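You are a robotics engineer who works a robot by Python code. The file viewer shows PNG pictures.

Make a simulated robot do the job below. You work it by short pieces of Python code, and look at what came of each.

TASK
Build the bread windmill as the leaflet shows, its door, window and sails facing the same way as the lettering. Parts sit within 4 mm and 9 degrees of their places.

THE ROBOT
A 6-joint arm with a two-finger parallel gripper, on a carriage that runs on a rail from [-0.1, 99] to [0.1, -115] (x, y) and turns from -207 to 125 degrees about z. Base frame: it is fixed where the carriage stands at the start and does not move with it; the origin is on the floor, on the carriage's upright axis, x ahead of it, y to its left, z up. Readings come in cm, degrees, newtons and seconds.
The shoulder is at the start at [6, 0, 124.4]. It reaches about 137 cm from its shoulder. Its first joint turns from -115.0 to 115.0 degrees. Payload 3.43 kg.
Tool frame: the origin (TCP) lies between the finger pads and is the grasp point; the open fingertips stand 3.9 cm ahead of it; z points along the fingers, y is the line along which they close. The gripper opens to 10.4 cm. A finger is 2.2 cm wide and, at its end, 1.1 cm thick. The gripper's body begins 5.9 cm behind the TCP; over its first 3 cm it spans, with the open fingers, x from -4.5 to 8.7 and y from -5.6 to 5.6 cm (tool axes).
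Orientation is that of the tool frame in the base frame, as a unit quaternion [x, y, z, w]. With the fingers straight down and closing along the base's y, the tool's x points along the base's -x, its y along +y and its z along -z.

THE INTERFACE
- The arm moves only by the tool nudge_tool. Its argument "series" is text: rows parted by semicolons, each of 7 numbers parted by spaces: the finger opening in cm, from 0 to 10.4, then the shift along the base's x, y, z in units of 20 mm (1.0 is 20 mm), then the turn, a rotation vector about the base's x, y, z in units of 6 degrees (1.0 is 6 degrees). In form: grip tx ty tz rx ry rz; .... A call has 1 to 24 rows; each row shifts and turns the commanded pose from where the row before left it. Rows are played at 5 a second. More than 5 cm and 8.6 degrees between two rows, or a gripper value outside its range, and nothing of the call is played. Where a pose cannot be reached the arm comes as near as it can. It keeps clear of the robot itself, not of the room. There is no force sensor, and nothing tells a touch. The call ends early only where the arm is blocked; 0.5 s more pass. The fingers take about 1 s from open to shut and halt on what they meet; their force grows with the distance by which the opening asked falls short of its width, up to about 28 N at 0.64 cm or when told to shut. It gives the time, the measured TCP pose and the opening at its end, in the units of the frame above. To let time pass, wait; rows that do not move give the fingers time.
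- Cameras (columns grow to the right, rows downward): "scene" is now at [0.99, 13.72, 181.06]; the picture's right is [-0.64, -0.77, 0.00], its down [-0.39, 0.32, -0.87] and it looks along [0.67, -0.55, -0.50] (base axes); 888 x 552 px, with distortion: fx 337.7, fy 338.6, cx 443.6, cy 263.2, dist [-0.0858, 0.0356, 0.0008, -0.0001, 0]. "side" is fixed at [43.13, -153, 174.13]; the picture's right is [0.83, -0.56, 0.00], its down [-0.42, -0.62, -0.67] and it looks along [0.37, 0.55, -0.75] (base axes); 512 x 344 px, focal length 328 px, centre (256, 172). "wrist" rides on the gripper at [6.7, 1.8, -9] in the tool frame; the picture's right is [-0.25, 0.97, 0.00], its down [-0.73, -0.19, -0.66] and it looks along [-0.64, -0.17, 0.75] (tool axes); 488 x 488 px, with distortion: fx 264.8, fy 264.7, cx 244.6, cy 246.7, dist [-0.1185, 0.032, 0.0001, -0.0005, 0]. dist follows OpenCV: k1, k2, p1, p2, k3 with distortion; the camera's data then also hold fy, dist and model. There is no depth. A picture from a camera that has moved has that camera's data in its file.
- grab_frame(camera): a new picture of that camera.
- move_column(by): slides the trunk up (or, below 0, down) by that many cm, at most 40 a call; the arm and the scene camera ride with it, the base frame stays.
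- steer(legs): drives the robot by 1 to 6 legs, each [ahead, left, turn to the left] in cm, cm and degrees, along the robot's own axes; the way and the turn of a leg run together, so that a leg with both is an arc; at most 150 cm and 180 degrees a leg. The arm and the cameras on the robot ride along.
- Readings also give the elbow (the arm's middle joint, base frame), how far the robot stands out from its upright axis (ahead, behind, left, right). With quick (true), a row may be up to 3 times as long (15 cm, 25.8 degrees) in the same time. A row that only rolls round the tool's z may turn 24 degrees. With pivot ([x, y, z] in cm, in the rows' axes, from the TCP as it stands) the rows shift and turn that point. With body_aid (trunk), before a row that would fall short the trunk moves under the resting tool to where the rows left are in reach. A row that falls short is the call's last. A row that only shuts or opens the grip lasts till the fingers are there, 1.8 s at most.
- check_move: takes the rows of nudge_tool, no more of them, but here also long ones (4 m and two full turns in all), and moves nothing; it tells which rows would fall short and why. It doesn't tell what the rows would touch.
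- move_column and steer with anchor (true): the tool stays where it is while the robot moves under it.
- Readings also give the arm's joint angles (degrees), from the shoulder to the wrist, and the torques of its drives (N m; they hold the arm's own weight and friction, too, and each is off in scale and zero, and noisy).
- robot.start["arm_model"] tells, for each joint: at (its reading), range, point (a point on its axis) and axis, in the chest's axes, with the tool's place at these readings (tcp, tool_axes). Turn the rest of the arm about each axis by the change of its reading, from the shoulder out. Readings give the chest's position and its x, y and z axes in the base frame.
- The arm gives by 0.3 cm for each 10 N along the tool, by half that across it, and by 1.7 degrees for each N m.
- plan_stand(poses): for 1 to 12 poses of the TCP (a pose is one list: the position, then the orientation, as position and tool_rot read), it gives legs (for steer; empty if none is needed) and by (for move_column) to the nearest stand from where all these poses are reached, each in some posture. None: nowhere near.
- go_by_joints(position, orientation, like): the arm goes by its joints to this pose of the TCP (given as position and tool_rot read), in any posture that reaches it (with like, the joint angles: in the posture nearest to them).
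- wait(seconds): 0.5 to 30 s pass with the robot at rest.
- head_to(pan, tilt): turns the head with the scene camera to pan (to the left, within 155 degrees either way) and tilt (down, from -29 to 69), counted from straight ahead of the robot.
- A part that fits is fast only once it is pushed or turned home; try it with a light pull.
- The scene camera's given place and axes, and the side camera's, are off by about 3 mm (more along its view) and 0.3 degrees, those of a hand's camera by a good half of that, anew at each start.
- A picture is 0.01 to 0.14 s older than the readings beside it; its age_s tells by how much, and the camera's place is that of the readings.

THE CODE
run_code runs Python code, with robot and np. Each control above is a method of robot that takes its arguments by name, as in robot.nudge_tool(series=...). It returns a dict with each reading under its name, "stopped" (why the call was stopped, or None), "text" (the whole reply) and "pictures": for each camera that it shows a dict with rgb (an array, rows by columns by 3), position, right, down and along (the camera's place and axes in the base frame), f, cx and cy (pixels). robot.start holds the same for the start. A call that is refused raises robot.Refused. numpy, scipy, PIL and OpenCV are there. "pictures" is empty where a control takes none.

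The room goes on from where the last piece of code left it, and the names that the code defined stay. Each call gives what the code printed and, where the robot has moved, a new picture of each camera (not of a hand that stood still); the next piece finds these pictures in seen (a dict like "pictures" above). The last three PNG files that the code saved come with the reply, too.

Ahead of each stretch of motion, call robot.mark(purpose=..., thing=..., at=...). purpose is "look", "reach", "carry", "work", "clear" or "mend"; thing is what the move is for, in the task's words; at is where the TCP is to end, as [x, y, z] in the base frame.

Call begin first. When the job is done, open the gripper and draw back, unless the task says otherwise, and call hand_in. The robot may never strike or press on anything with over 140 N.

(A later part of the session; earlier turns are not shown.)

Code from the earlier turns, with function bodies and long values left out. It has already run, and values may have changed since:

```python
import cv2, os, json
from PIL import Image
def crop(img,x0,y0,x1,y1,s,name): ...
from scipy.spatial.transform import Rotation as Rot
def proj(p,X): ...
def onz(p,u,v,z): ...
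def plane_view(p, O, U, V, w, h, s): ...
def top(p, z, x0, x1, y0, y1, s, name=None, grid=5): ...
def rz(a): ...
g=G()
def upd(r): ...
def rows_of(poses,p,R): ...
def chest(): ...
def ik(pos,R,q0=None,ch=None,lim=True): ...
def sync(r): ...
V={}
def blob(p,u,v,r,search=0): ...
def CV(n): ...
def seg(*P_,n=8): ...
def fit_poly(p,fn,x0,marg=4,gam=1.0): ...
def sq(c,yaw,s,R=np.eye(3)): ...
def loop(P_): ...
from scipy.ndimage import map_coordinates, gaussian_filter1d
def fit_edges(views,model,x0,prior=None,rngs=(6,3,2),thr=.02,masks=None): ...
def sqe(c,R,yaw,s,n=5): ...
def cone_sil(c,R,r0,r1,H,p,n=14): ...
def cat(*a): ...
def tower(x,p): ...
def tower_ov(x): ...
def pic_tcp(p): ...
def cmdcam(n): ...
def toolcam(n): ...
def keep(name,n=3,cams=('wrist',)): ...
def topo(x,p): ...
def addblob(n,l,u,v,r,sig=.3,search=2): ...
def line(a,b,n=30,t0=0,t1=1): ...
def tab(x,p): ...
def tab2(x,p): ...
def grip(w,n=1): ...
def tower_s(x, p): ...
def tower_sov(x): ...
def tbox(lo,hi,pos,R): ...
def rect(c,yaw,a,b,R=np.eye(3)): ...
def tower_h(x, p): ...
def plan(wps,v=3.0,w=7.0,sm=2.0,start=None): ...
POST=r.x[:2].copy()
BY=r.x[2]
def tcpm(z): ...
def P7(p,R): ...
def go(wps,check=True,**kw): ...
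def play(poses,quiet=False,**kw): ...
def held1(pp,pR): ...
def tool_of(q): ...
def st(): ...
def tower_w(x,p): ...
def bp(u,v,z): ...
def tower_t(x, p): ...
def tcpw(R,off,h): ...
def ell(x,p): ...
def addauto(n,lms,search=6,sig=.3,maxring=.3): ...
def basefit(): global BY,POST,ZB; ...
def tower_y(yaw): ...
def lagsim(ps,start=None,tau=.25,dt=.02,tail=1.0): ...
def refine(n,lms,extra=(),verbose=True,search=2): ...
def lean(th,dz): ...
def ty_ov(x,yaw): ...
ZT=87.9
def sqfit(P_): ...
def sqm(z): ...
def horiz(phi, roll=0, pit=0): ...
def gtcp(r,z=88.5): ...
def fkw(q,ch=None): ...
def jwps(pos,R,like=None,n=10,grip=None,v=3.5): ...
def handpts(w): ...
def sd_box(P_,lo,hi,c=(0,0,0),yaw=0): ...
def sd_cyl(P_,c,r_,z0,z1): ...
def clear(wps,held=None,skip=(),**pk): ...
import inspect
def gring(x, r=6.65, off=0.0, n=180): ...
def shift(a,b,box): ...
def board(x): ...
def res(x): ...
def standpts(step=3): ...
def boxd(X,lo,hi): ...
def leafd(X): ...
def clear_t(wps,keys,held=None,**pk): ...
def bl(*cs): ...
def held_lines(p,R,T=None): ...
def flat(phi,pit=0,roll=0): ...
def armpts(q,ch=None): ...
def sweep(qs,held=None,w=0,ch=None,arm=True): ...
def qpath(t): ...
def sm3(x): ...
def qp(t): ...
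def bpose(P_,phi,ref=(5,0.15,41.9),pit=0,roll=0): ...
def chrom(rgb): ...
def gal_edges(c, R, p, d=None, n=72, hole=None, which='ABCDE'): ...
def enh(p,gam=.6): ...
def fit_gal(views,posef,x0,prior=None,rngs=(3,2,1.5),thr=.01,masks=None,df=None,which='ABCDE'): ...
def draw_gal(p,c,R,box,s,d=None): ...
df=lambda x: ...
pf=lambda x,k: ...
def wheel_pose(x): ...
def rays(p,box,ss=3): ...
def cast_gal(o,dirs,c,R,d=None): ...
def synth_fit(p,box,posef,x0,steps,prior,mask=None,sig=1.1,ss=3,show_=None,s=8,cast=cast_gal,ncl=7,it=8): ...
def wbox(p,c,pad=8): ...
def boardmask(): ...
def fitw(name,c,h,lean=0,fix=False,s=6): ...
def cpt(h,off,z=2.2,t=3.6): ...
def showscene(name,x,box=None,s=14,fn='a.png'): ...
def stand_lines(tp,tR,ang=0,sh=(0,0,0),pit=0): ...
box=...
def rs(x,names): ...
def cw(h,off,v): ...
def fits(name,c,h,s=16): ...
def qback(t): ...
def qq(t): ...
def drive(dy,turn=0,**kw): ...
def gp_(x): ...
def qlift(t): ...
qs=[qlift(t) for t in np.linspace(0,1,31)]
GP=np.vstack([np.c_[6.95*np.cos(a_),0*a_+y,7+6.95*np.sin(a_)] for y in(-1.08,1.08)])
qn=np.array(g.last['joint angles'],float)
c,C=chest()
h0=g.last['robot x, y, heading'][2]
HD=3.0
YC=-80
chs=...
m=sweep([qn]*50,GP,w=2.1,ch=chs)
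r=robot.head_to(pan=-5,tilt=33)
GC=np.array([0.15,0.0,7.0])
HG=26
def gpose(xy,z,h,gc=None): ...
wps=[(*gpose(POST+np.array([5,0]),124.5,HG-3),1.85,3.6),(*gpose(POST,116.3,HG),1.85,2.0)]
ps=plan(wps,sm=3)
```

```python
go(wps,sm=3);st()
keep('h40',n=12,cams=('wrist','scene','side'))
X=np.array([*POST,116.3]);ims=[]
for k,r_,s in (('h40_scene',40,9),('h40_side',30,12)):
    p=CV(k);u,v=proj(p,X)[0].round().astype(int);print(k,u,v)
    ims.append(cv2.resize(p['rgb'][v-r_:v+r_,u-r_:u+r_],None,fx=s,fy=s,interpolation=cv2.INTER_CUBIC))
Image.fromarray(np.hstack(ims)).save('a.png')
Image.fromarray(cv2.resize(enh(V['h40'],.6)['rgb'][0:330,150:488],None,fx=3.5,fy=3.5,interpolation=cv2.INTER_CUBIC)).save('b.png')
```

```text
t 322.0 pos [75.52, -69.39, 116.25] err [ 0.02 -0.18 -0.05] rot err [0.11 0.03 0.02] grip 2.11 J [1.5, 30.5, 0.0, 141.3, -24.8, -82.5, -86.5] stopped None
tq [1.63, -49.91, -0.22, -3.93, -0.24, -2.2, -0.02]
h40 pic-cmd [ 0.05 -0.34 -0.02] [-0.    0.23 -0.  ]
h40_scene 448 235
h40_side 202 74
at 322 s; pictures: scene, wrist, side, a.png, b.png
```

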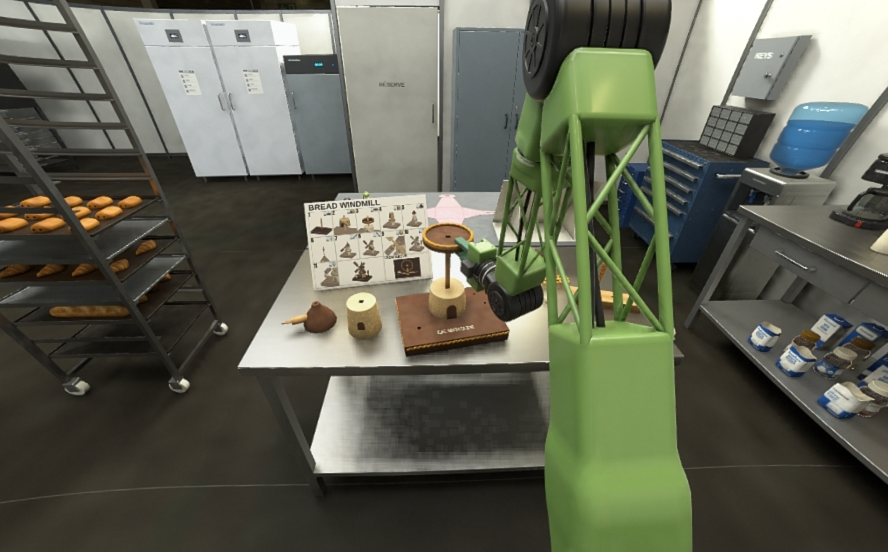

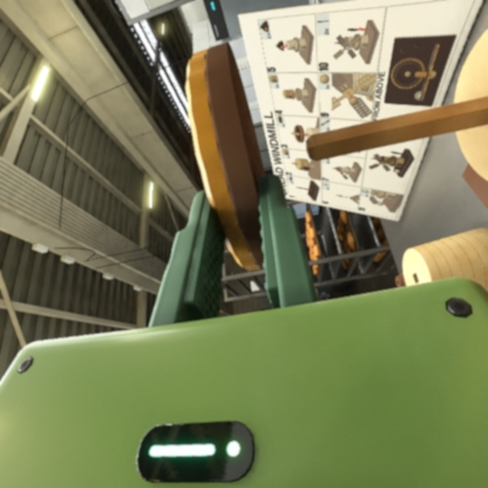

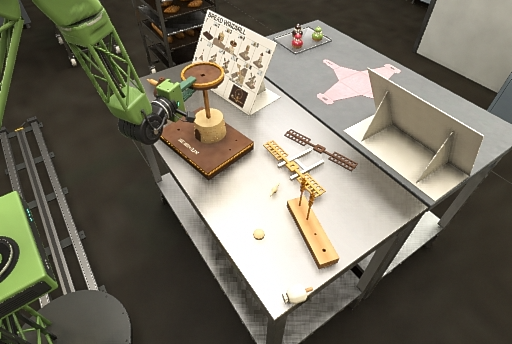

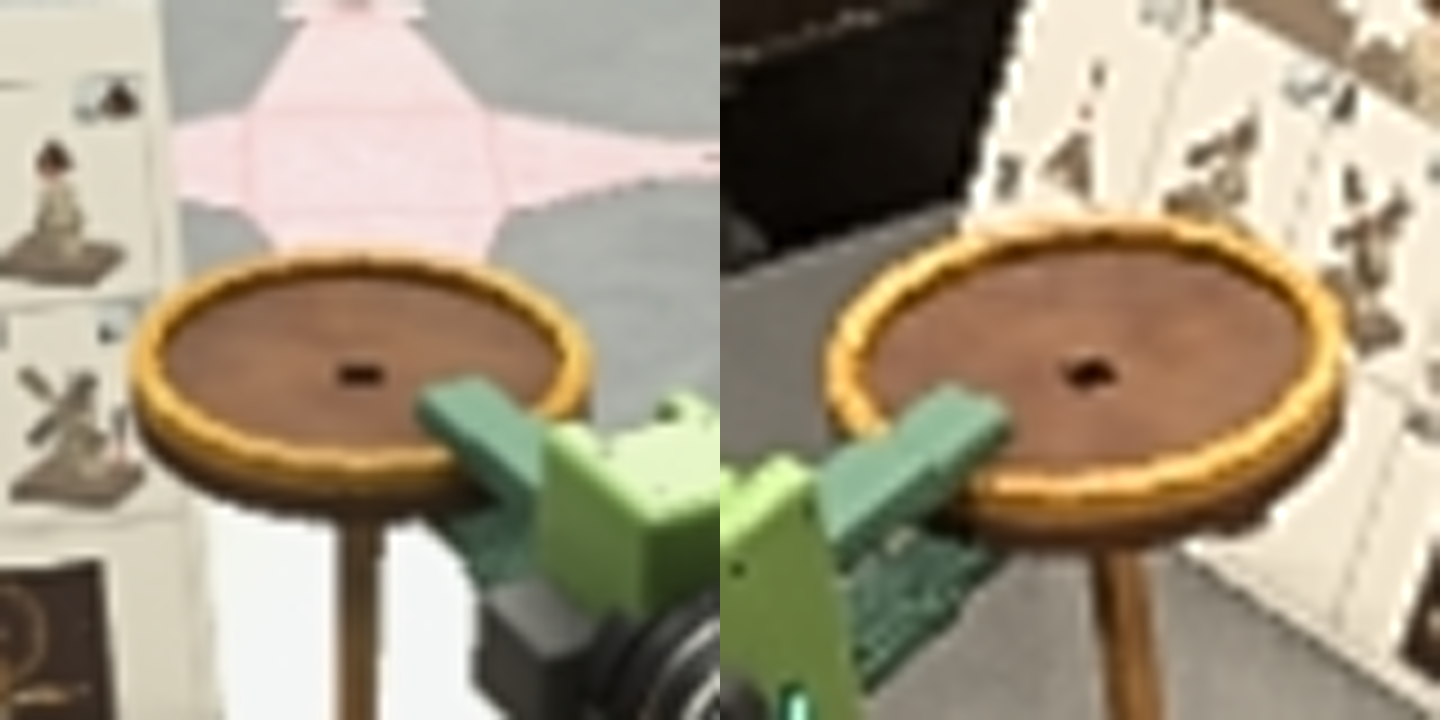

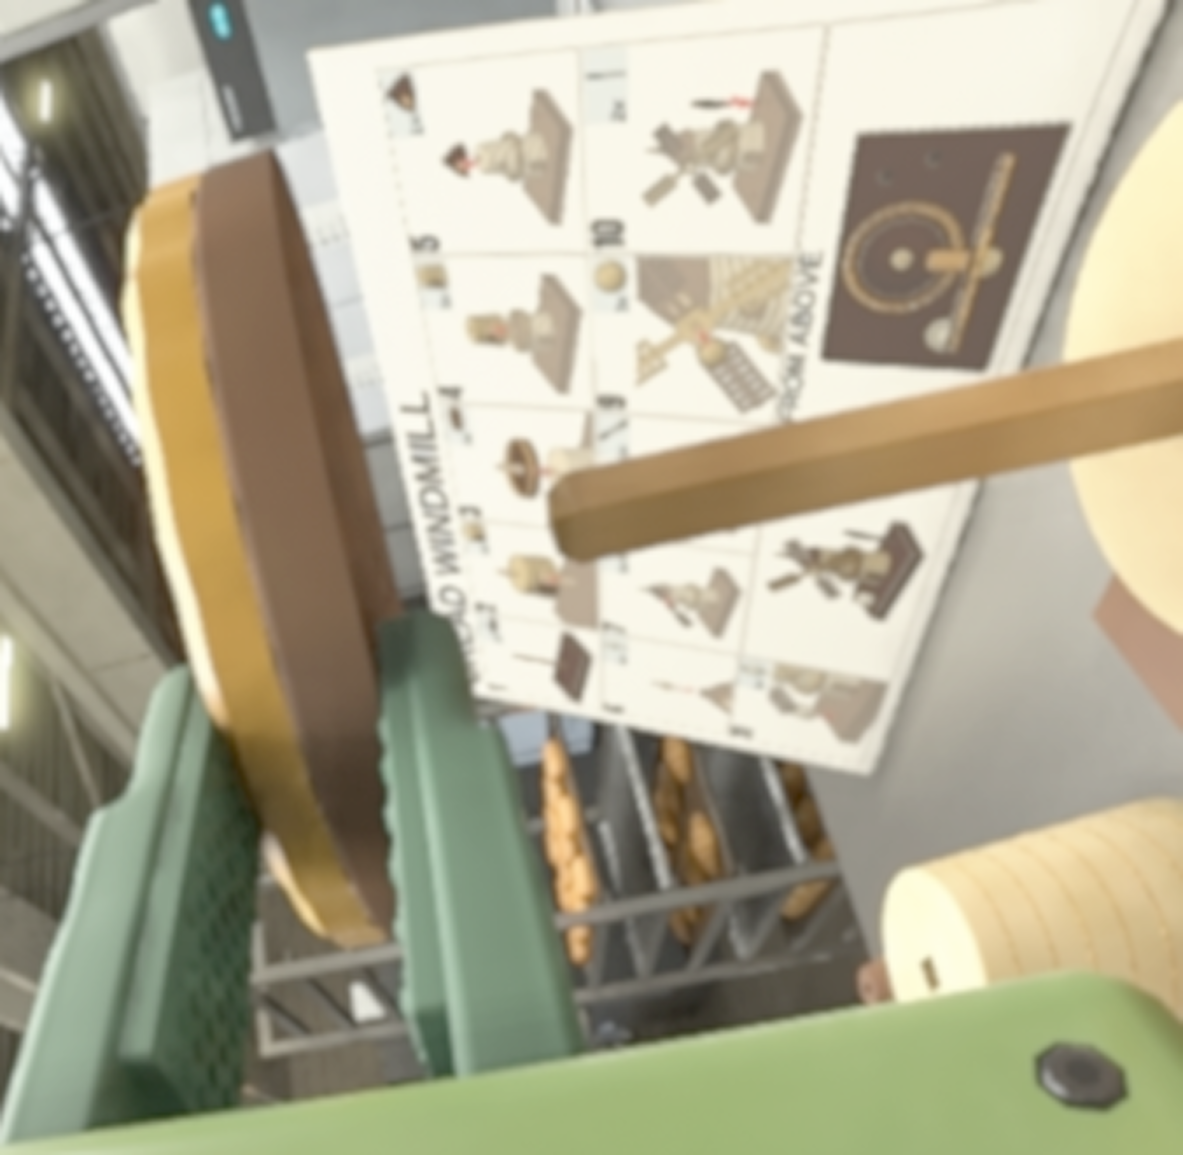

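```python
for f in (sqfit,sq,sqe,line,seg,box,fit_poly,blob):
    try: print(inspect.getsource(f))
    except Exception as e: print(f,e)
a=top(CV('h40_scene'),116.2-.1,78.9,84.9,-69.3,-63.3,110,None,grid=1);b=top(CV('h40_side'),116.2-.1,78.9,84.9,-69.3,-63.3,110,None,grid=1)
Image.fromarray(np.hstack([a,b])).save('a.png')
```

```text
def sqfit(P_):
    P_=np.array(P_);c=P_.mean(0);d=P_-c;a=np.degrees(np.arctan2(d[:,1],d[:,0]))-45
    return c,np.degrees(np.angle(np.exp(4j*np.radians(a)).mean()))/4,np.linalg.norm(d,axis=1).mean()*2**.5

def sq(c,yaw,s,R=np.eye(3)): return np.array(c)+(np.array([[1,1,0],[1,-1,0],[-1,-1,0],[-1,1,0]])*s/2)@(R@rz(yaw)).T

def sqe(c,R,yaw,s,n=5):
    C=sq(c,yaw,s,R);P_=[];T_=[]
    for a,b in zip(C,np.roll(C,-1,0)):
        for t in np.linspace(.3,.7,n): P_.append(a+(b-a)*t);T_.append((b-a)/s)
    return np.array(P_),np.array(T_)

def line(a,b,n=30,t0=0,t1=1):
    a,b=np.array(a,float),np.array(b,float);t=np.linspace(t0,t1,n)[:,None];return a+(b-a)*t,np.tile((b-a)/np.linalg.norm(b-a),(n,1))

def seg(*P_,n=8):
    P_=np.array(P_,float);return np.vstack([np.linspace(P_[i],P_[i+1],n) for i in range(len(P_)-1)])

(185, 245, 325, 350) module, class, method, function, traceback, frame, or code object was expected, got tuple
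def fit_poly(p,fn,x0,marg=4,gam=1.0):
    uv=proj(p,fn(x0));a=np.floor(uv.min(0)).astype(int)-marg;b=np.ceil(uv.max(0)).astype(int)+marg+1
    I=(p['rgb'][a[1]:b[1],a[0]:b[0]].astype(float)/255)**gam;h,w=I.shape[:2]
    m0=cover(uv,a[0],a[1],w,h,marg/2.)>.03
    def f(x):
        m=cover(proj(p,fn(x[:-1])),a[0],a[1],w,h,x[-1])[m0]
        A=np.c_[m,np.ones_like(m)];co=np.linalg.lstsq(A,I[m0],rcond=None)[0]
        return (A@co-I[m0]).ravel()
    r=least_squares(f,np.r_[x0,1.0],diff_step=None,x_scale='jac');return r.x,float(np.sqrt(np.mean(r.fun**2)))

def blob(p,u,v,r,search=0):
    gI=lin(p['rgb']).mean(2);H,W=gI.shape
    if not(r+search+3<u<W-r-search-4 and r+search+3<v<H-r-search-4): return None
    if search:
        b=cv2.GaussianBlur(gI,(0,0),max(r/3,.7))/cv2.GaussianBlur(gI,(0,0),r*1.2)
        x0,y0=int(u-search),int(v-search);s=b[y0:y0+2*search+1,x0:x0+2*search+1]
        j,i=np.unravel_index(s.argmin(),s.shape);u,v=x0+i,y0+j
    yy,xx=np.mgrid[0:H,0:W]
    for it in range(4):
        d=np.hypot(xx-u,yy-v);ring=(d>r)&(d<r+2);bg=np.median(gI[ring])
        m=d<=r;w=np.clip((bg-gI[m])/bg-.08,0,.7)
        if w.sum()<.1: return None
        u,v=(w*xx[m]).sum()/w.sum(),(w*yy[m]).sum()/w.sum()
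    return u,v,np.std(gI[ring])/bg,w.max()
at 322 s; pictures: a.png
```

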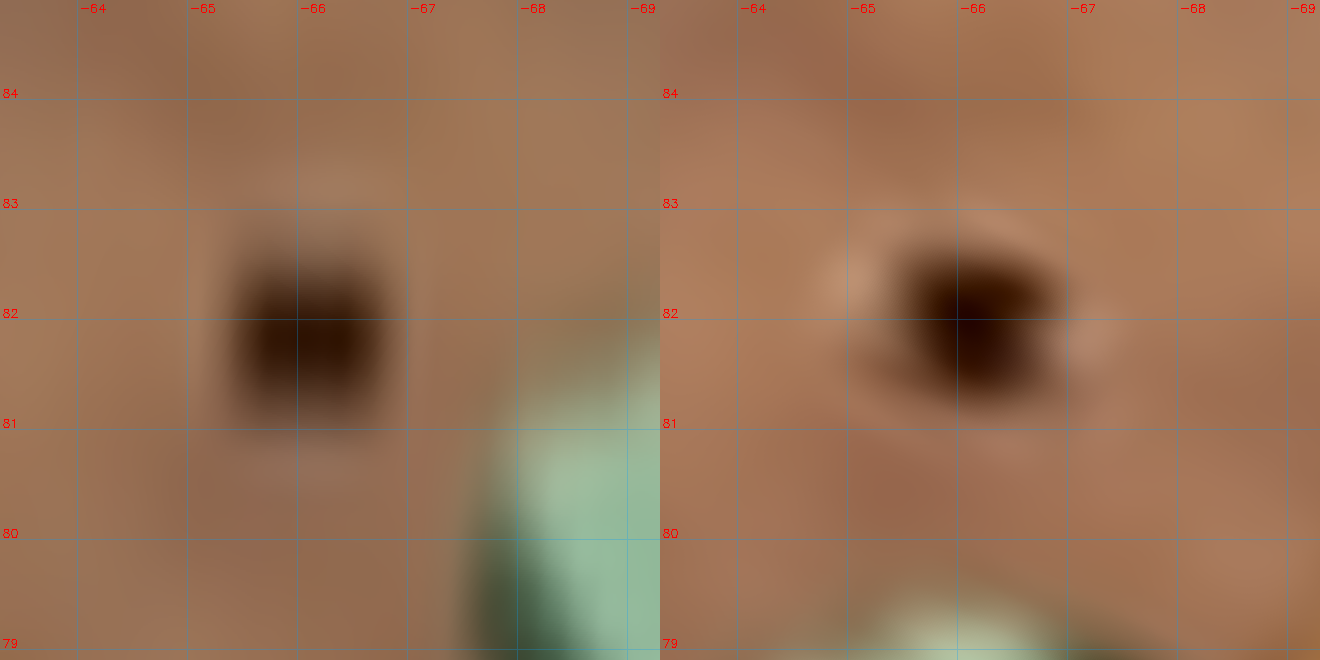

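```python
def faceview(name,x,h,size,s):
    p=CV(name);c,R=wheel_pose(x);O=c+R[:,2]*h
    return plane_view(enh(p,.6),O-R[:,0]*size/2+R[:,1]*size/2,R[:,0],-R[:,1],size,size,s)
print(wheel_pose([0,0,0,-39,0])[1])
L=[('h28',[132.83,-197.67,6.72,-38.7,0]),('h24',[130.9,-195.96,6.95,-78,0]),('h21',[134.58,-210.9,7.0,-76.5,0]),('h18',[135.27,-212.8,7.15,-76.5,0])]
r1=[faceview(n_,x,1.2,4,90) for n_,x in L];r2=[faceview(n_,x,2.1,15,24) for n_,x in L]
Image.fromarray(np.vstack([np.hstack(r1),np.hstack(r2)])).save('a.png')
# polar unwrap of the rim in g1
def polar(p,c,R,h,r0=5.6,r1=7.4,n=1440,m=90):
    a=np.radians(np.arange(n)*360/n);r=np.linspace(r1,r0,m)
    X=c+(r[:,None,None]*np.stack([np.cos(a),np.sin(a),0*a],-1)+[0,0,h])@R.T
    uv=proj(p,X.reshape(-1,3)).reshape(m,n,2).astype(np.float32);return cv2.remap(p['rgb'],uv[...,0],uv[...,1],cv2.INTER_CUBIC)
pg=CV('g1');xh,_=fit_poly(pg,lambda x:sq([x[0],x[1],ZT+1.2],x[2],1.3),[111.74,-120.94,8],marg=4);print('g1 hole',xh)
im=[polar(pg,np.array([111.74,-120.94,ZT]),rz(xh[2]),2.1)]
for n_,x in L[:2]: im.append(polar(enh(CV(n_),.6),*wheel_pose(x),2.1))
im=np.vstack(im).copy()
for k in range(0,360,15): cv2.line(im,(k*4,0),(k*4,im.shape[0]),(0,120,255),1)
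Image.fromarray(im).save('b.png')
```

```text
[[ 0.78  0.   -0.63]
 [-0.63  0.   -0.78]
 [ 0.    1.    0.  ]]
g1 hole [ 111.98 -120.76   35.53    2.27]
at 322 s; pictures: a.png, b.png
```

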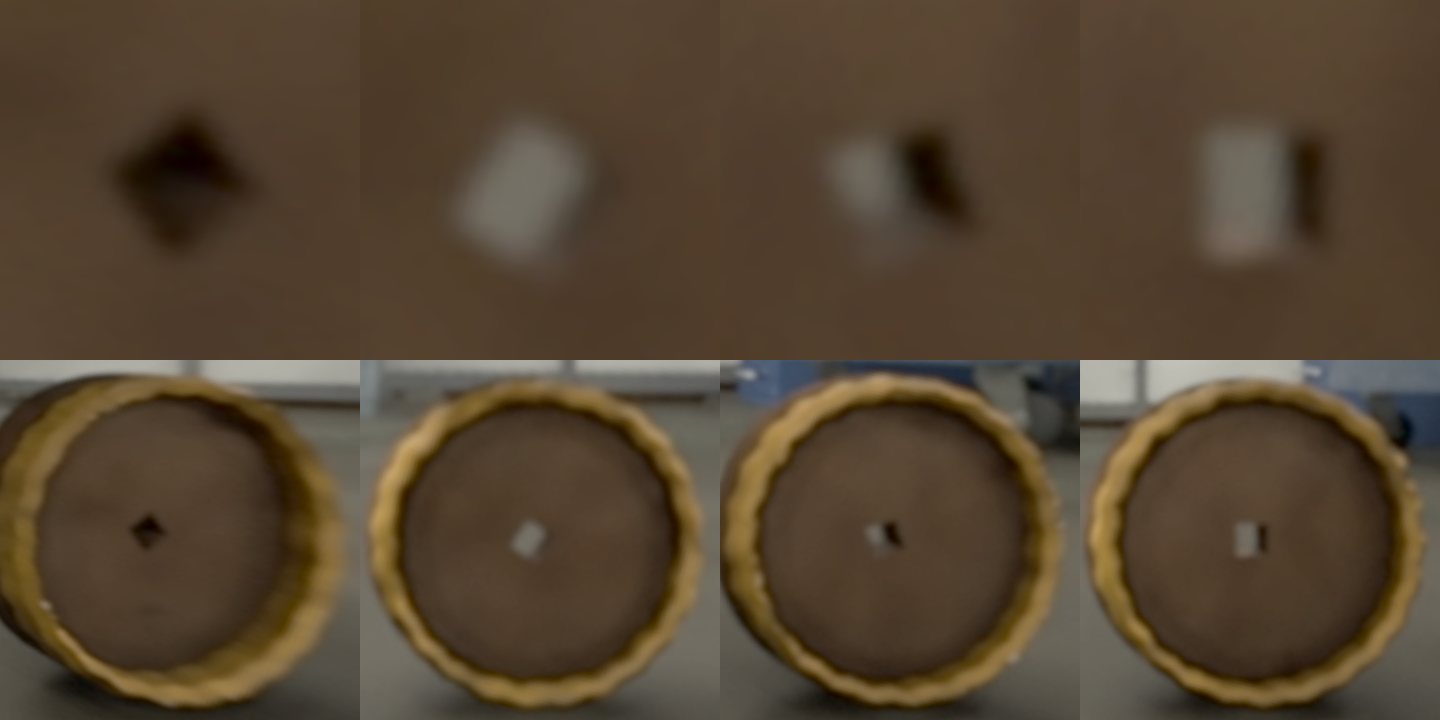

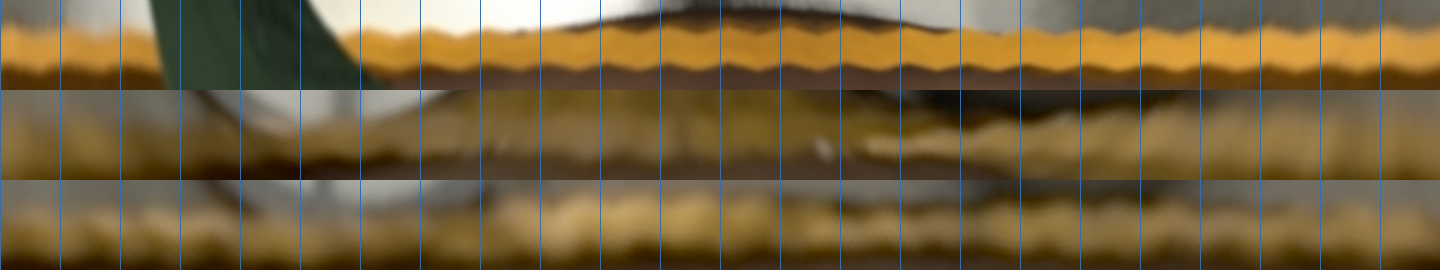

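```python
x,sd,n_,md=fit_edges([pg],lambda x,p:sqe([x[0],x[1],ZT+1.2],np.eye(3),x[2],x[3]),[111.72,-120.95,9,1.3],rngs=(3,2,1.5));print('g1 hole',x,sd,n_);Y1=x[2]
p4=CV('g4');
def lobes(p,c,R,h=2.14,ok=None,r0=5.7,r1=7.3):
    n=720;m=40;P_=polar(p,c,R,h,r0,r1,n,m).astype(float)+3
    gI=(P_[...,1]-P_[...,2]);gI=np.clip(gI-np.percentile(gI,10,axis=0),0,None)
    r=np.linspace(r1,r0,m)[:,None];w=gI**2;rc=(w*r).sum(0)/w.sum(0);a=np.arange(n)*360/n
    rc=rc-gaussian_filter1d(rc,16,mode='wrap');sel=np.ones(n,bool) if ok is None else ok(a)
    z=(np.clip(rc,-.15,.15)*np.exp(24j*np.radians(a)));seg_=[z[sel&(a//60==k)].mean() for k in range(6) if (sel&(a//60==k)).sum()>40]
    return np.degrees(np.angle(z[sel].mean()))/24%15,abs(z[sel].mean())*2,[(round(np.degrees(np.angle(s))/24%15,1),round(abs(s)*2,3)) for s in seg_]
print('g1',lobes(pg,np.array([111.74,-120.94,ZT]),rz(Y1),ok=lambda a:(a<55)|(a>130)))
for n_,x in L: print(n_,lobes(CV(n_),*wheel_pose(x)))
gx={}
for k in ('h40_scene','h40_side'):
    p=CV(k);u,v=proj(p,np.array([*POST,116.3]))[0].round().astype(int);r_=32 if 'scene' in k else 27
    I=p['rgb'].astype(int);m=((I[...,1]>I[...,0]+4)).astype(np.uint8);m=cv2.dilate(m,np.ones((3,3),np.uint8))>0
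    x,sd,md=synth_fit(p,(u-r_,v-20,u+r_,v+20),lambda x:(np.array(x[:3]),np.eye(3)),[81.9,-66.2,115.17],[.08,.08,0],[1,1,.01],mask=m,sig=.7,ss=4,show_='a.png' if 'scene' in k else 'b.png',s=10);gx[k]=x
    print(k,np.round(x,2),np.round(sd,2),md,lobes(p,x,np.eye(3),ok=lambda a:(a<185)|(a>235)))
```

```text
g1 hole [ 111.78 -120.9     7.07    1.33] [0.01 0.01 1.76 0.01] 19
g1 (np.float64(0.2753456512254239), np.float64(0.05111801742502147), [(np.float64(0.4), np.float64(0.053)), (np.float64(0.6), np.float64(0.042)), (np.float64(0.4), np.float64(0.057)), (np.float64(0.0), np.float64(0.052)), (np.float64(0.0), np.float64(0.051))])
h28 (np.float64(6.257839909969875), np.float64(0.025379413893054405), [(np.float64(7.1), np.float64(0.032)), (np.float64(9.2), np.float64(0.035)), (np.float64(4.7), np.float64(0.037)), (np.float64(5.1), np.float64(0.027)), (np.float64(6.7), np.float64(0.02)), (np.float64(5.4), np.float64(0.04))])
h24 (np.float64(8.978616776511277), np.float64(0.037989270739163604), [(np.float64(8.7), np.float64(0.06)), (np.float64(10.3), np.float64(0.017)), (np.float64(10.0), np.float64(0.047)), (np.float64(9.7), np.float64(0.04)), (np.float64(8.5), np.float64(0.033)), (np.float64(7.7), np.float64(0.048))])
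h21 (np.float64(3.279776730109265), np.float64(0.03301345586363601), [(np.float64(3.1), np.float64(0.04)), (np.float64(4.3), np.float64(0.029)), (np.float64(4.3), np.float64(0.046)), (np.float64(2.4), np.float64(0.039)), (np.float64(4.0), np.float64(0.02)), (np.float64(2.0), np.float64(0.039))])
h18 (np.float64(0.32686524473876855), np.float64(0.051762274973913794), [(np.float64(14.8), np.float64(0.07)), (np.float64(0.5), np.float64(0.058)), (np.float64(0.9), np.float64(0.053)), (np.float64(0.5), np.float64(0.053)), (np.float64(0.6), np.float64(0.035)), (np.float64(15.0), np.float64(0.046))])
h40_scene [ 81.22 -66.06 115.17] [0.02 0.02 0.01] 0.16696520130914952 (np.float64(12.323896947248684), np.float64(0.00829049367245639), [(np.float64(12.1), np.float64(0.014)), (np.float64(14.5), np.float64(0.005)), (np.float64(13.0), np.float64(0.019)), (np.float64(10.2), np.float64(0.008)), (np.float64(11.9), np.float64(0.01))])
h40_side [ 81.71 -66.76 115.17] [0.04 0.03 0.01] 0.2560577694738168 (np.float64(12.097124491256958), np.float64(0.010699594861007028), [(np.float64(12.6), np.float64(0.019)), (np.float64(12.6), np.float64(0.009)), (np.float64(15.0), np.float64(0.004)), (np.float64(10.9), np.float64(0.021)), (np.float64(12.6), np.float64(0.002))])
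at 322 s; pictures: a.png, b.png
```

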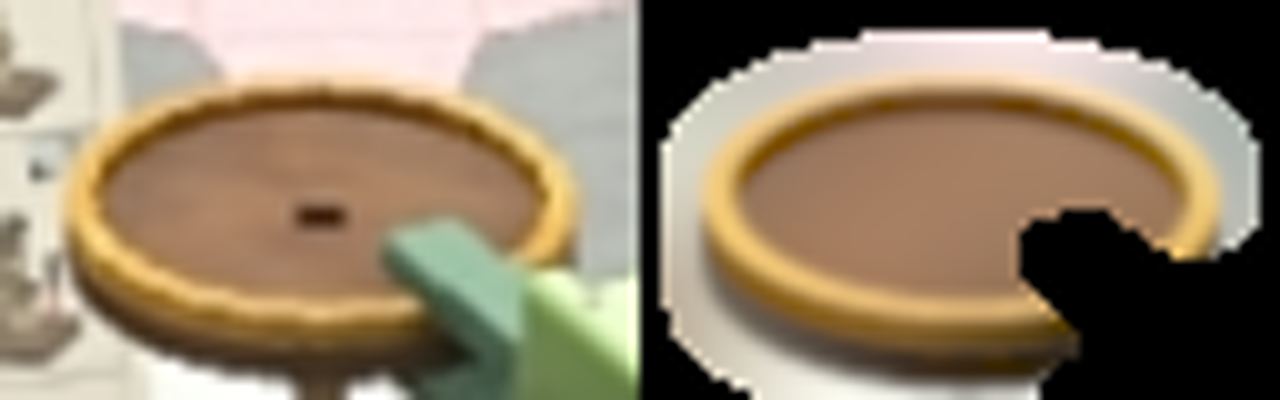

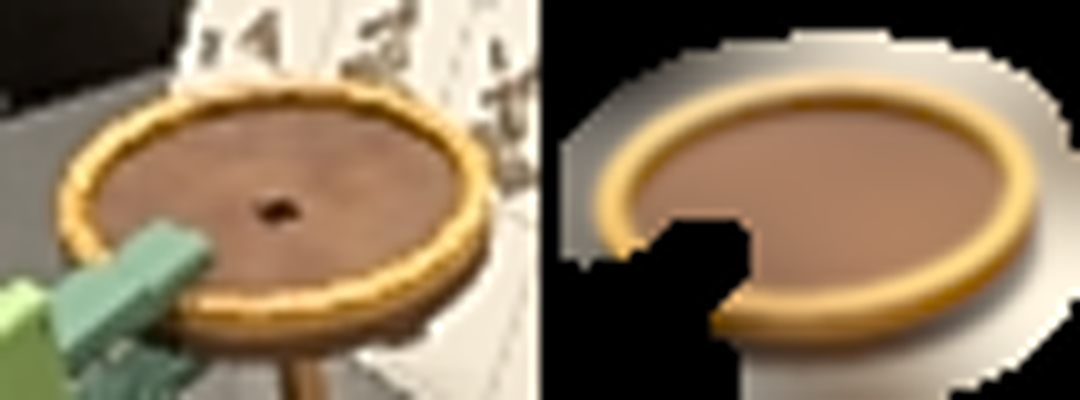

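```python
def gal_in_tool(x):
    # centre of underside in the tool frame, small tilts
    R=Rot.from_rotvec(np.radians([x[3],0,x[4]])).as_matrix()@np.array([[1,0,0],[0,0,-1],[0,1,0.]])
    return np.array(x[:3]),R
print(gal_in_tool([0,0,0,0,0])[1][:,2])
FM=np.zeros((488,488),np.uint8);cv2.fillPoly(FM,[np.array([[255,172],[282,170],[320,305],[262,320]])],1);cv2.fillPoly(FM,[np.array([[190,190],[207,188],[226,235],[222,325],[148,330]])],1);FM=FM>0
for k in ('h37','h38','h40'):
    xg,sd,md=synth_fit(toolcam(k),(178,30,275,280),gal_in_tool,[0.1,1.08,7.0,0,0],[.05,.04,.08,.4,.4],[1,.5,1,5,5],mask=FM,sig=.8,ss=2,show_='a.png',s=4);print(k,np.round(xg,2),np.round(sd,2),md)
def post_model(c,R,p,z0,z1,mid=True):
    # vertical edges of the post that the camera sees
    o=R.T@(np.array(p['position'])-c);P_=[];T_=[]
    cs=np.array([[.6,.6],[.6,-.6],[-.6,-.6],[-.6,.6]]);dist=np.linalg.norm(cs-o[:2],axis=1);far=dist.argmax();near=dist.argmin()
    d=-o[:2]/np.linalg.norm(o[:2]);lat=cs@np.array([-d[1],d[0]])
    for i in {int(lat.argmax()),int(lat.argmin())}|({int(near)} if mid else set()):
        a,b=line(c+R@[*cs[i],z0],c+R@[*cs[i],z1],30);P_.append(a);T_.append(b)
    return np.vstack(P_),np.vstack(T_)
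def post_lat(p,z0,z1,mid=False,rngs=(3,2,1.5)):
    d=np.array([*POST,0])-np.array(p['position'])*[1,1,0];d/=np.linalg.norm(d);l=np.array([-d[1],d[0],0])
    x,sd,n_,md=fit_edges([p],lambda x,p:post_model(np.array([*POST,0])+l*x[0]+d*x[1],rz(BY),p,z0,z1,mid),[0,0],prior=[1,.01 if not mid else 1],rngs=rngs)
    return x,sd,n_,l,d
for k,z0,z1 in (('h39_scene',104,111.3),('h40_scene',102,109.5),('h39_side',103,111.3),('h40_side',103,108.5)):
    x,sd,n_,l,d=post_lat(CV(k),z0,z1);print(k,'post lateral',np.round(x,3),n_,'l',np.round(l,2), 'gallery lateral',(gx[k]-[*POST,0])@l if k in gx else '')
p=CV('h40');x,sd,n_,l,d=post_lat(p,104,111.5,True,(6,3,2));print('wrist',x,sd,n_,l,d)
tp,tR=tool_of(p);gcw=tp+tR@xg[:3];print('gallery by wrist cam',gcw,(gcw-[*POST,0])@l,(gcw-[*POST,0])@d)
```

```text
[ 0. -1.  0.]
h37 [-0.42  0.95  7.6   1.31 -0.31] [0.01 0.01 0.02 0.04 0.05] 0.22329854028242133
h38 [-0.19  1.03  7.75  0.19 -0.19] [0.01 0.01 0.03 0.04 0.06] 0.2698664077867652
h40 [-0.21  1.08  7.7   0.14 -0.73] [0.01 0.01 0.03 0.03 0.06] 0.22795823583737015
h39_scene post lateral [ 0.1 -0. ] 60 l [0.06 1.   0.  ] gallery lateral 
h40_scene post lateral [0.12 0.  ] 60 l [0.06 1.   0.  ] gallery lateral 0.17454555145919295
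h39_side post lateral [-0.  0.] 57 l [-0.91  0.41  0.  ] gallery lateral 
h40_side post lateral [0. 0.] 60 l [-0.91  0.41  0.  ] gallery lateral -0.06217604603405187
wrist [-0.09  0.23] [0.   0.07] 89 [-0.76  0.65  0.  ] [0.65 0.76 0.  ]
gallery by wrist cam [ 82.38 -65.99 115.17] -0.2072530737526607 0.5554288377435385
at 322 s; pictures: a.png
```

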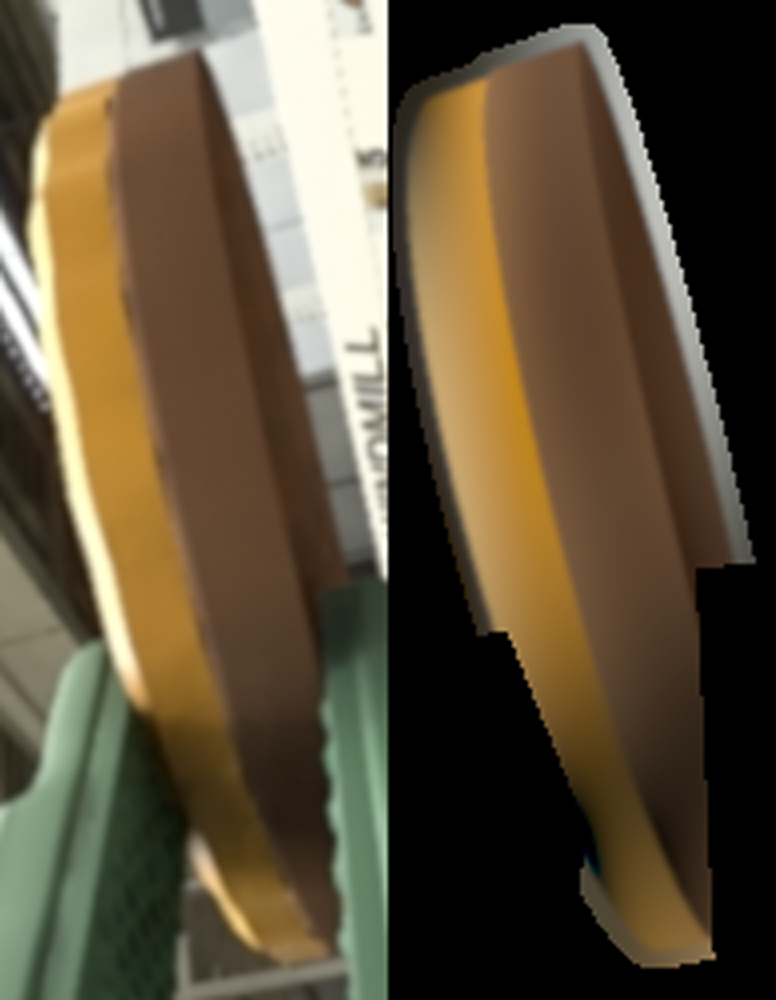

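```python
GC=np.array([0.05,0,7.2]);cnow=g.pos+g.R@GC;HG=40
tgt=cnow[:2]-np.array([.12,.03])
go([(*gpose(tgt,114.3,HG),1.85,1.0)],w=4)
keep('h41',n=12,cams=('wrist','scene','side'))
def meas_gal(nm,zb,z0=102,z1=108):
    A=[];b=[]
    for k in (nm+'_scene',nm+'_side'):
        p=CV(k);u,v=proj(p,np.array([*POST,zb+1.1]))[0].round().astype(int);r_=32 if 'scene' in k else 27
        I=p['rgb'].astype(int);m=((I[...,1]>I[...,0]+4)).astype(np.uint8);m=cv2.dilate(m,np.ones((3,3),np.uint8))>0
        x,sd,md=synth_fit(p,(u-r_,v-20,u+r_,v+20),lambda x:(np.array(x[:3]),np.eye(3)),[*POST,zb-.2],[.08,.08,0],[1,1,.01],mask=m,sig=.7,ss=4)
        xp,_,_,l,d=post_lat(CV('h39'+k[len(nm):]),104,111.3)
        hh=blob(p,*proj(p,x+[0,0,1.2])[0],4);hl=(onz(p,hh[0],hh[1],zb+1.2)-[*POST,0])@l-xp[0] if hh else np.nan
        lat=(x-[*POST,0])@l-xp[0];print(k,np.round(x,2),'lat',round(lat,3),'hole lat',round(hl,3),'lobes',np.round(lobes(p,x,np.eye(3),ok=lambda a:(a<HG+160)|(a>HG+205))[:2],3));A.append(l[:2]);b.append(np.nanmean([lat,hl]))
    return np.linalg.solve(A,b)
print('offset',meas_gal('h41',113.2))
p=CV('h41');tp,tR=tool_of(p);x,sd,n_,l,d=post_lat(p,104,111.5,True,(6,3,2));pw=np.array([*POST,112.15])+l*x[0]+d*x[1];print('post in tool',(pw-tp)@tR,x,sd)
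crop(enh(V['h41'],.6)['rgb'],170,25,350,285,5,'a.png')
```

```text
t 323.6 pos [76.18, -70.89, 114.24] err [-0.15 -0.18 -0.06] rot err [-0.11  0.14  0.06] grip 2.11 J [7.7, 33.5, 0.0, 137.2, -45.3, -83.2, -83.5] stopped None
h41 pic-cmd [ 0.1  -0.09 -0.08] [-0.34  0.2  -0.01]
h41_scene [ 81.27 -65.98 113.  ] lat 0.162 hole lat 0.099 lobes [12.19  0.01]
h41_side [ 81.66 -66.52 113.  ] lat 0.08 hole lat 0.276 lobes [10.97  0.01]
offset [-0.13  0.14]
post in tool [-0.02  2.02  7.47] [-0.12  0.36] [0.   0.11]
at 324 s; pictures: scene, wrist, side, a.png
```

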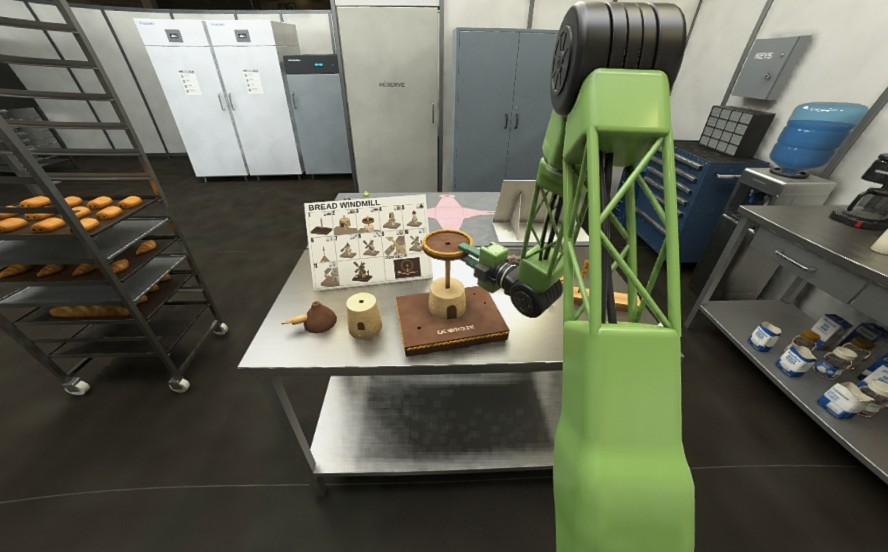

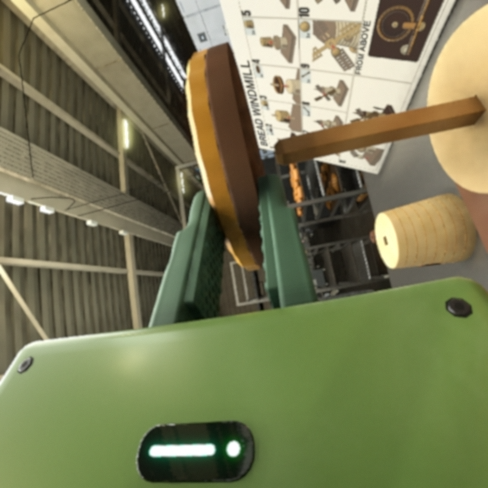

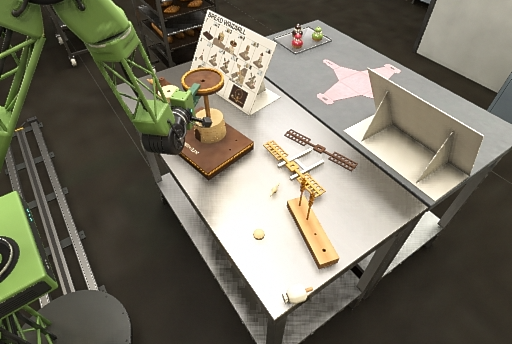

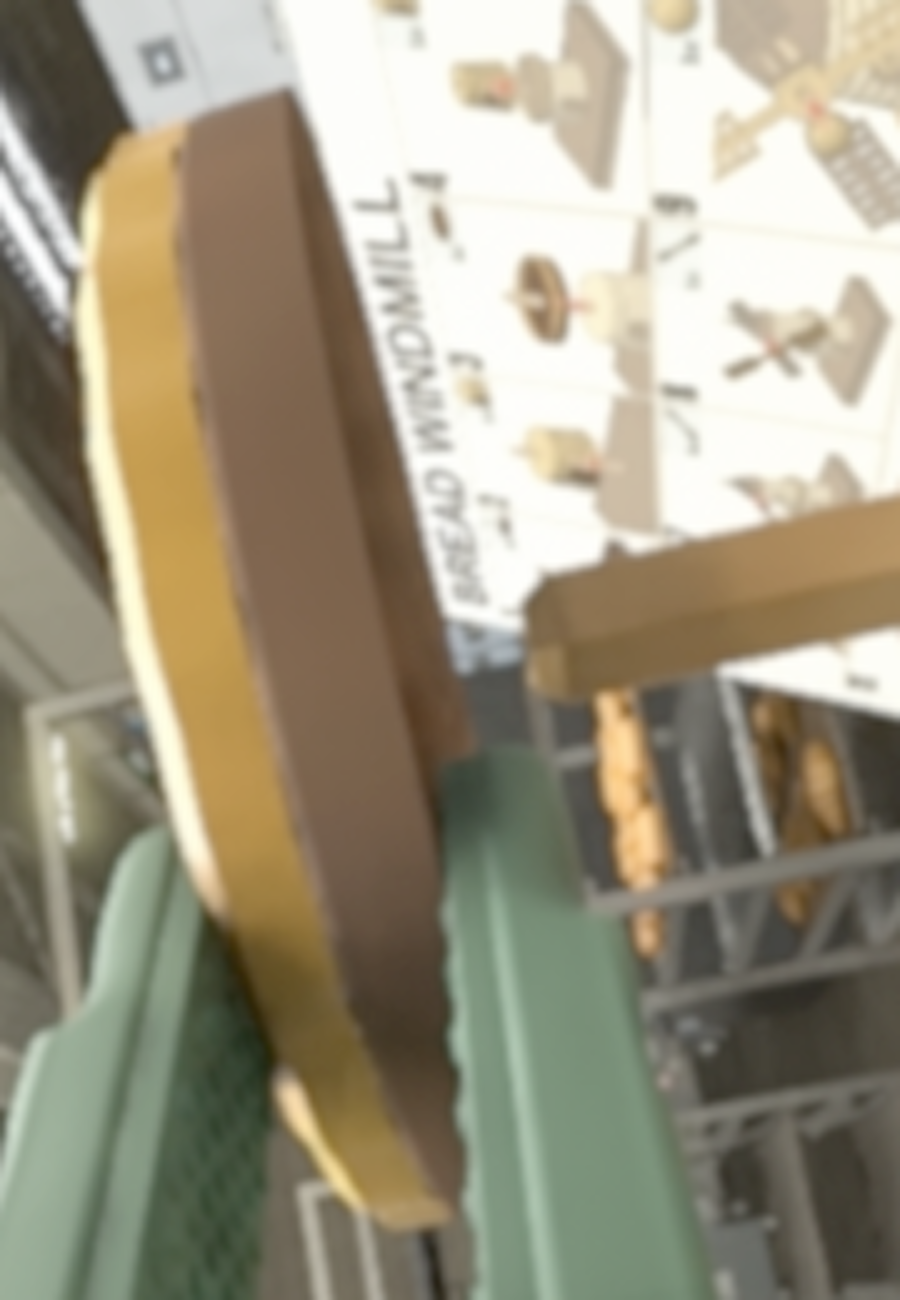

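```python
p1=g.pos+[.09,-.11,0]
robot.mark(purpose='carry',thing='gallery',at=[float(p1[0]),float(p1[1]),102.4])
go([(p1+[0,0,-.5],None,1.85,.4),(p1+[0,0,-2.6],None,1.85,.35)],sm=1.5);st()
keep('h42',n=6,cams=('wrist','scene'))
Image.fromarray(np.hstack([cv2.resize(enh(V[k],.7)['rgb'][25:285,170:350],None,fx=4,fy=4,interpolation=cv2.INTER_CUBIC) for k in('h41','h42')])).save('a.png')
crop(V['h42_scene']['rgb'],408,210,488,290,9,'b.png')
```

```text
t 325.9 pos [76.43, -70.91, 111.64] err [ 0.01 -0.09 -0.06] rot err [-0.15  0.07 -0.01] grip 2.11 J [7.9, 36.2, 0.0, 137.5, -45.1, -85.3, -85.7] stopped None
tq [1.06, -53.96, 0.46, -3.96, -0.11, -2.03, 0.02]
h42 pic-cmd [ 0.12 -0.14 -0.03] [-0.35  0.26  0.04]
at 326 s; pictures: scene, wrist, side, a.png, b.png
```

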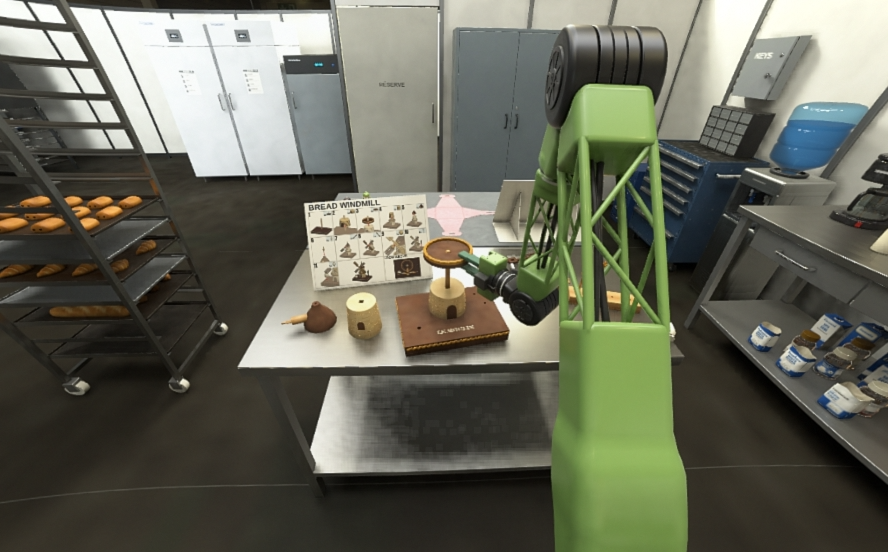

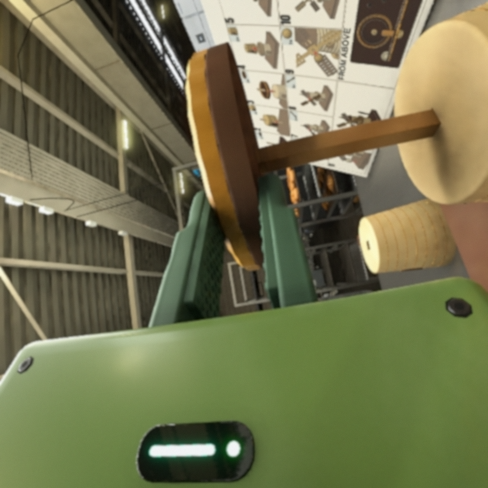

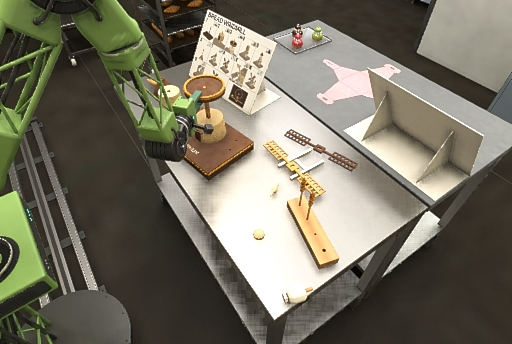

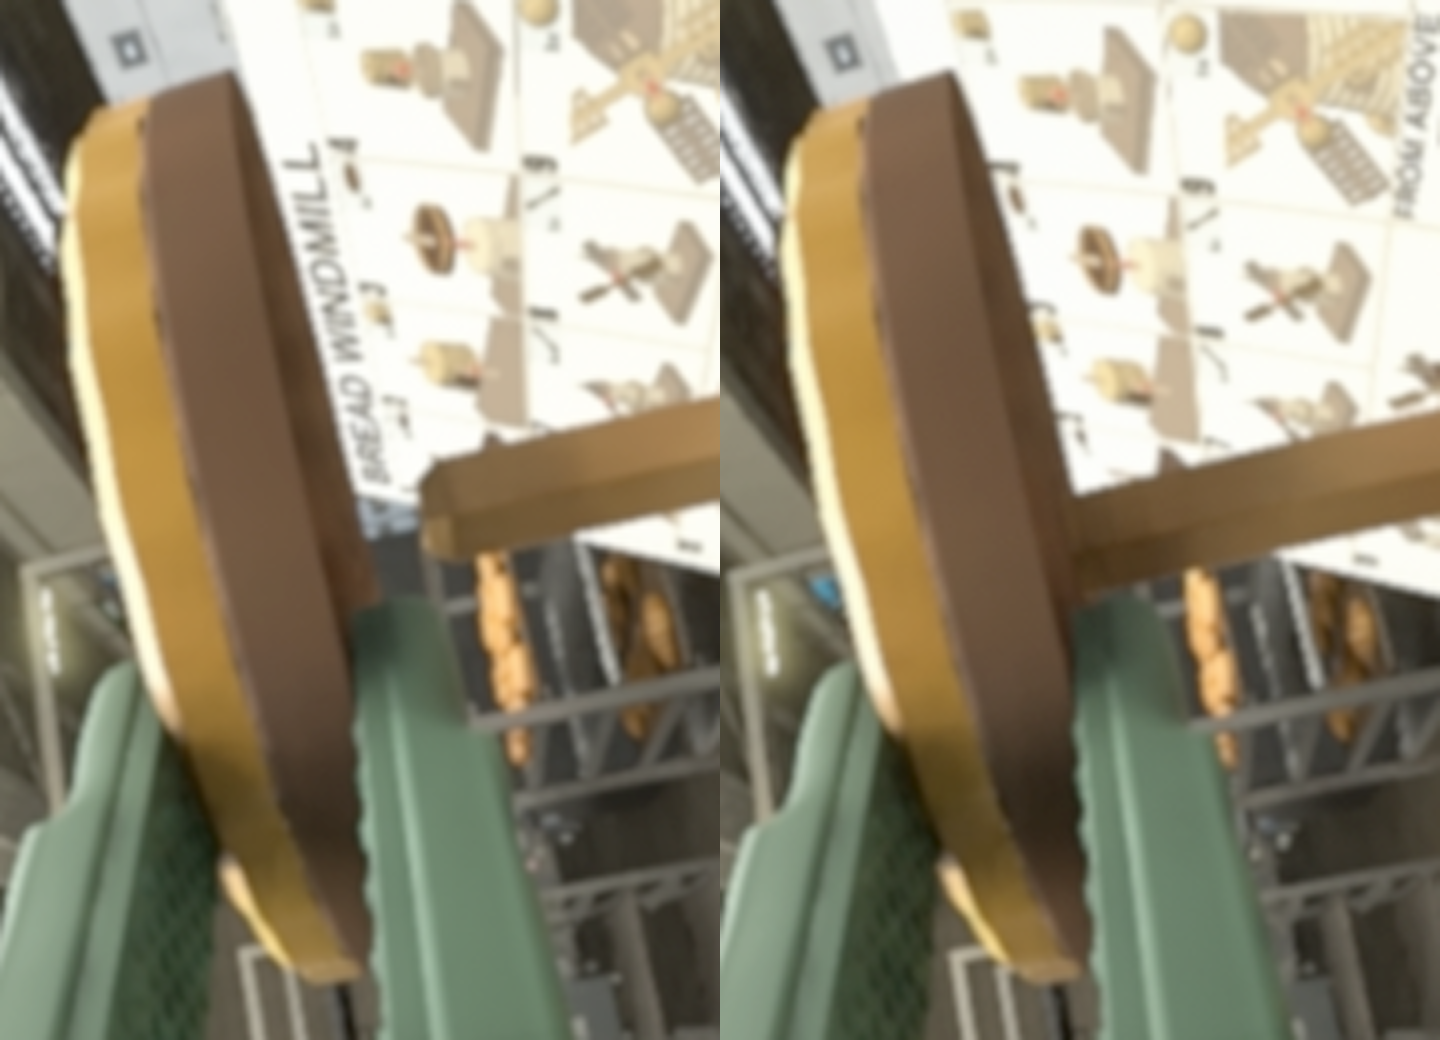

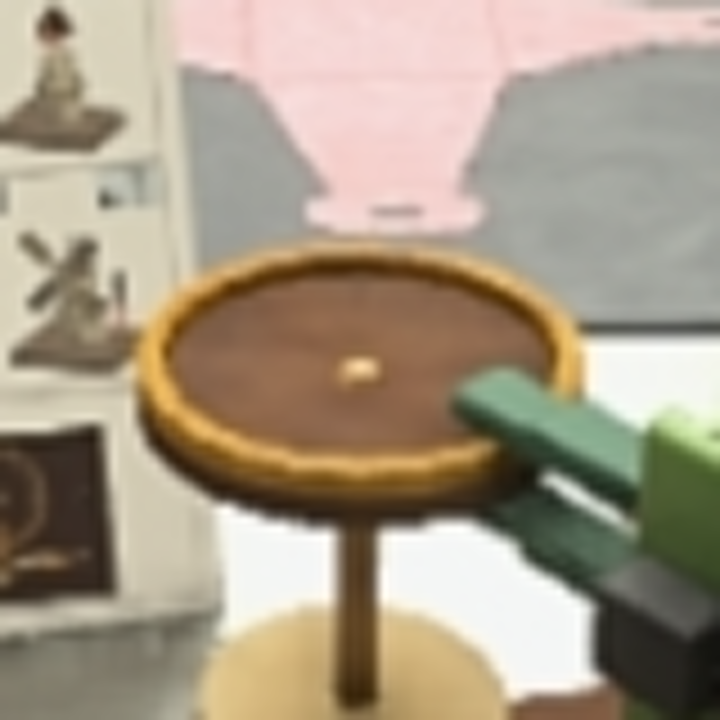

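```python
a=top(CV('h42'),99.09,74,90,-74,-58,45,None,grid=1);b=top(CV('h39_scene'),99.09,74,90,-74,-58,45,None,grid=1)
Image.fromarray(np.hstack([a,b])).save('a.png')
```

```text
at 326 s; pictures: a.png
```

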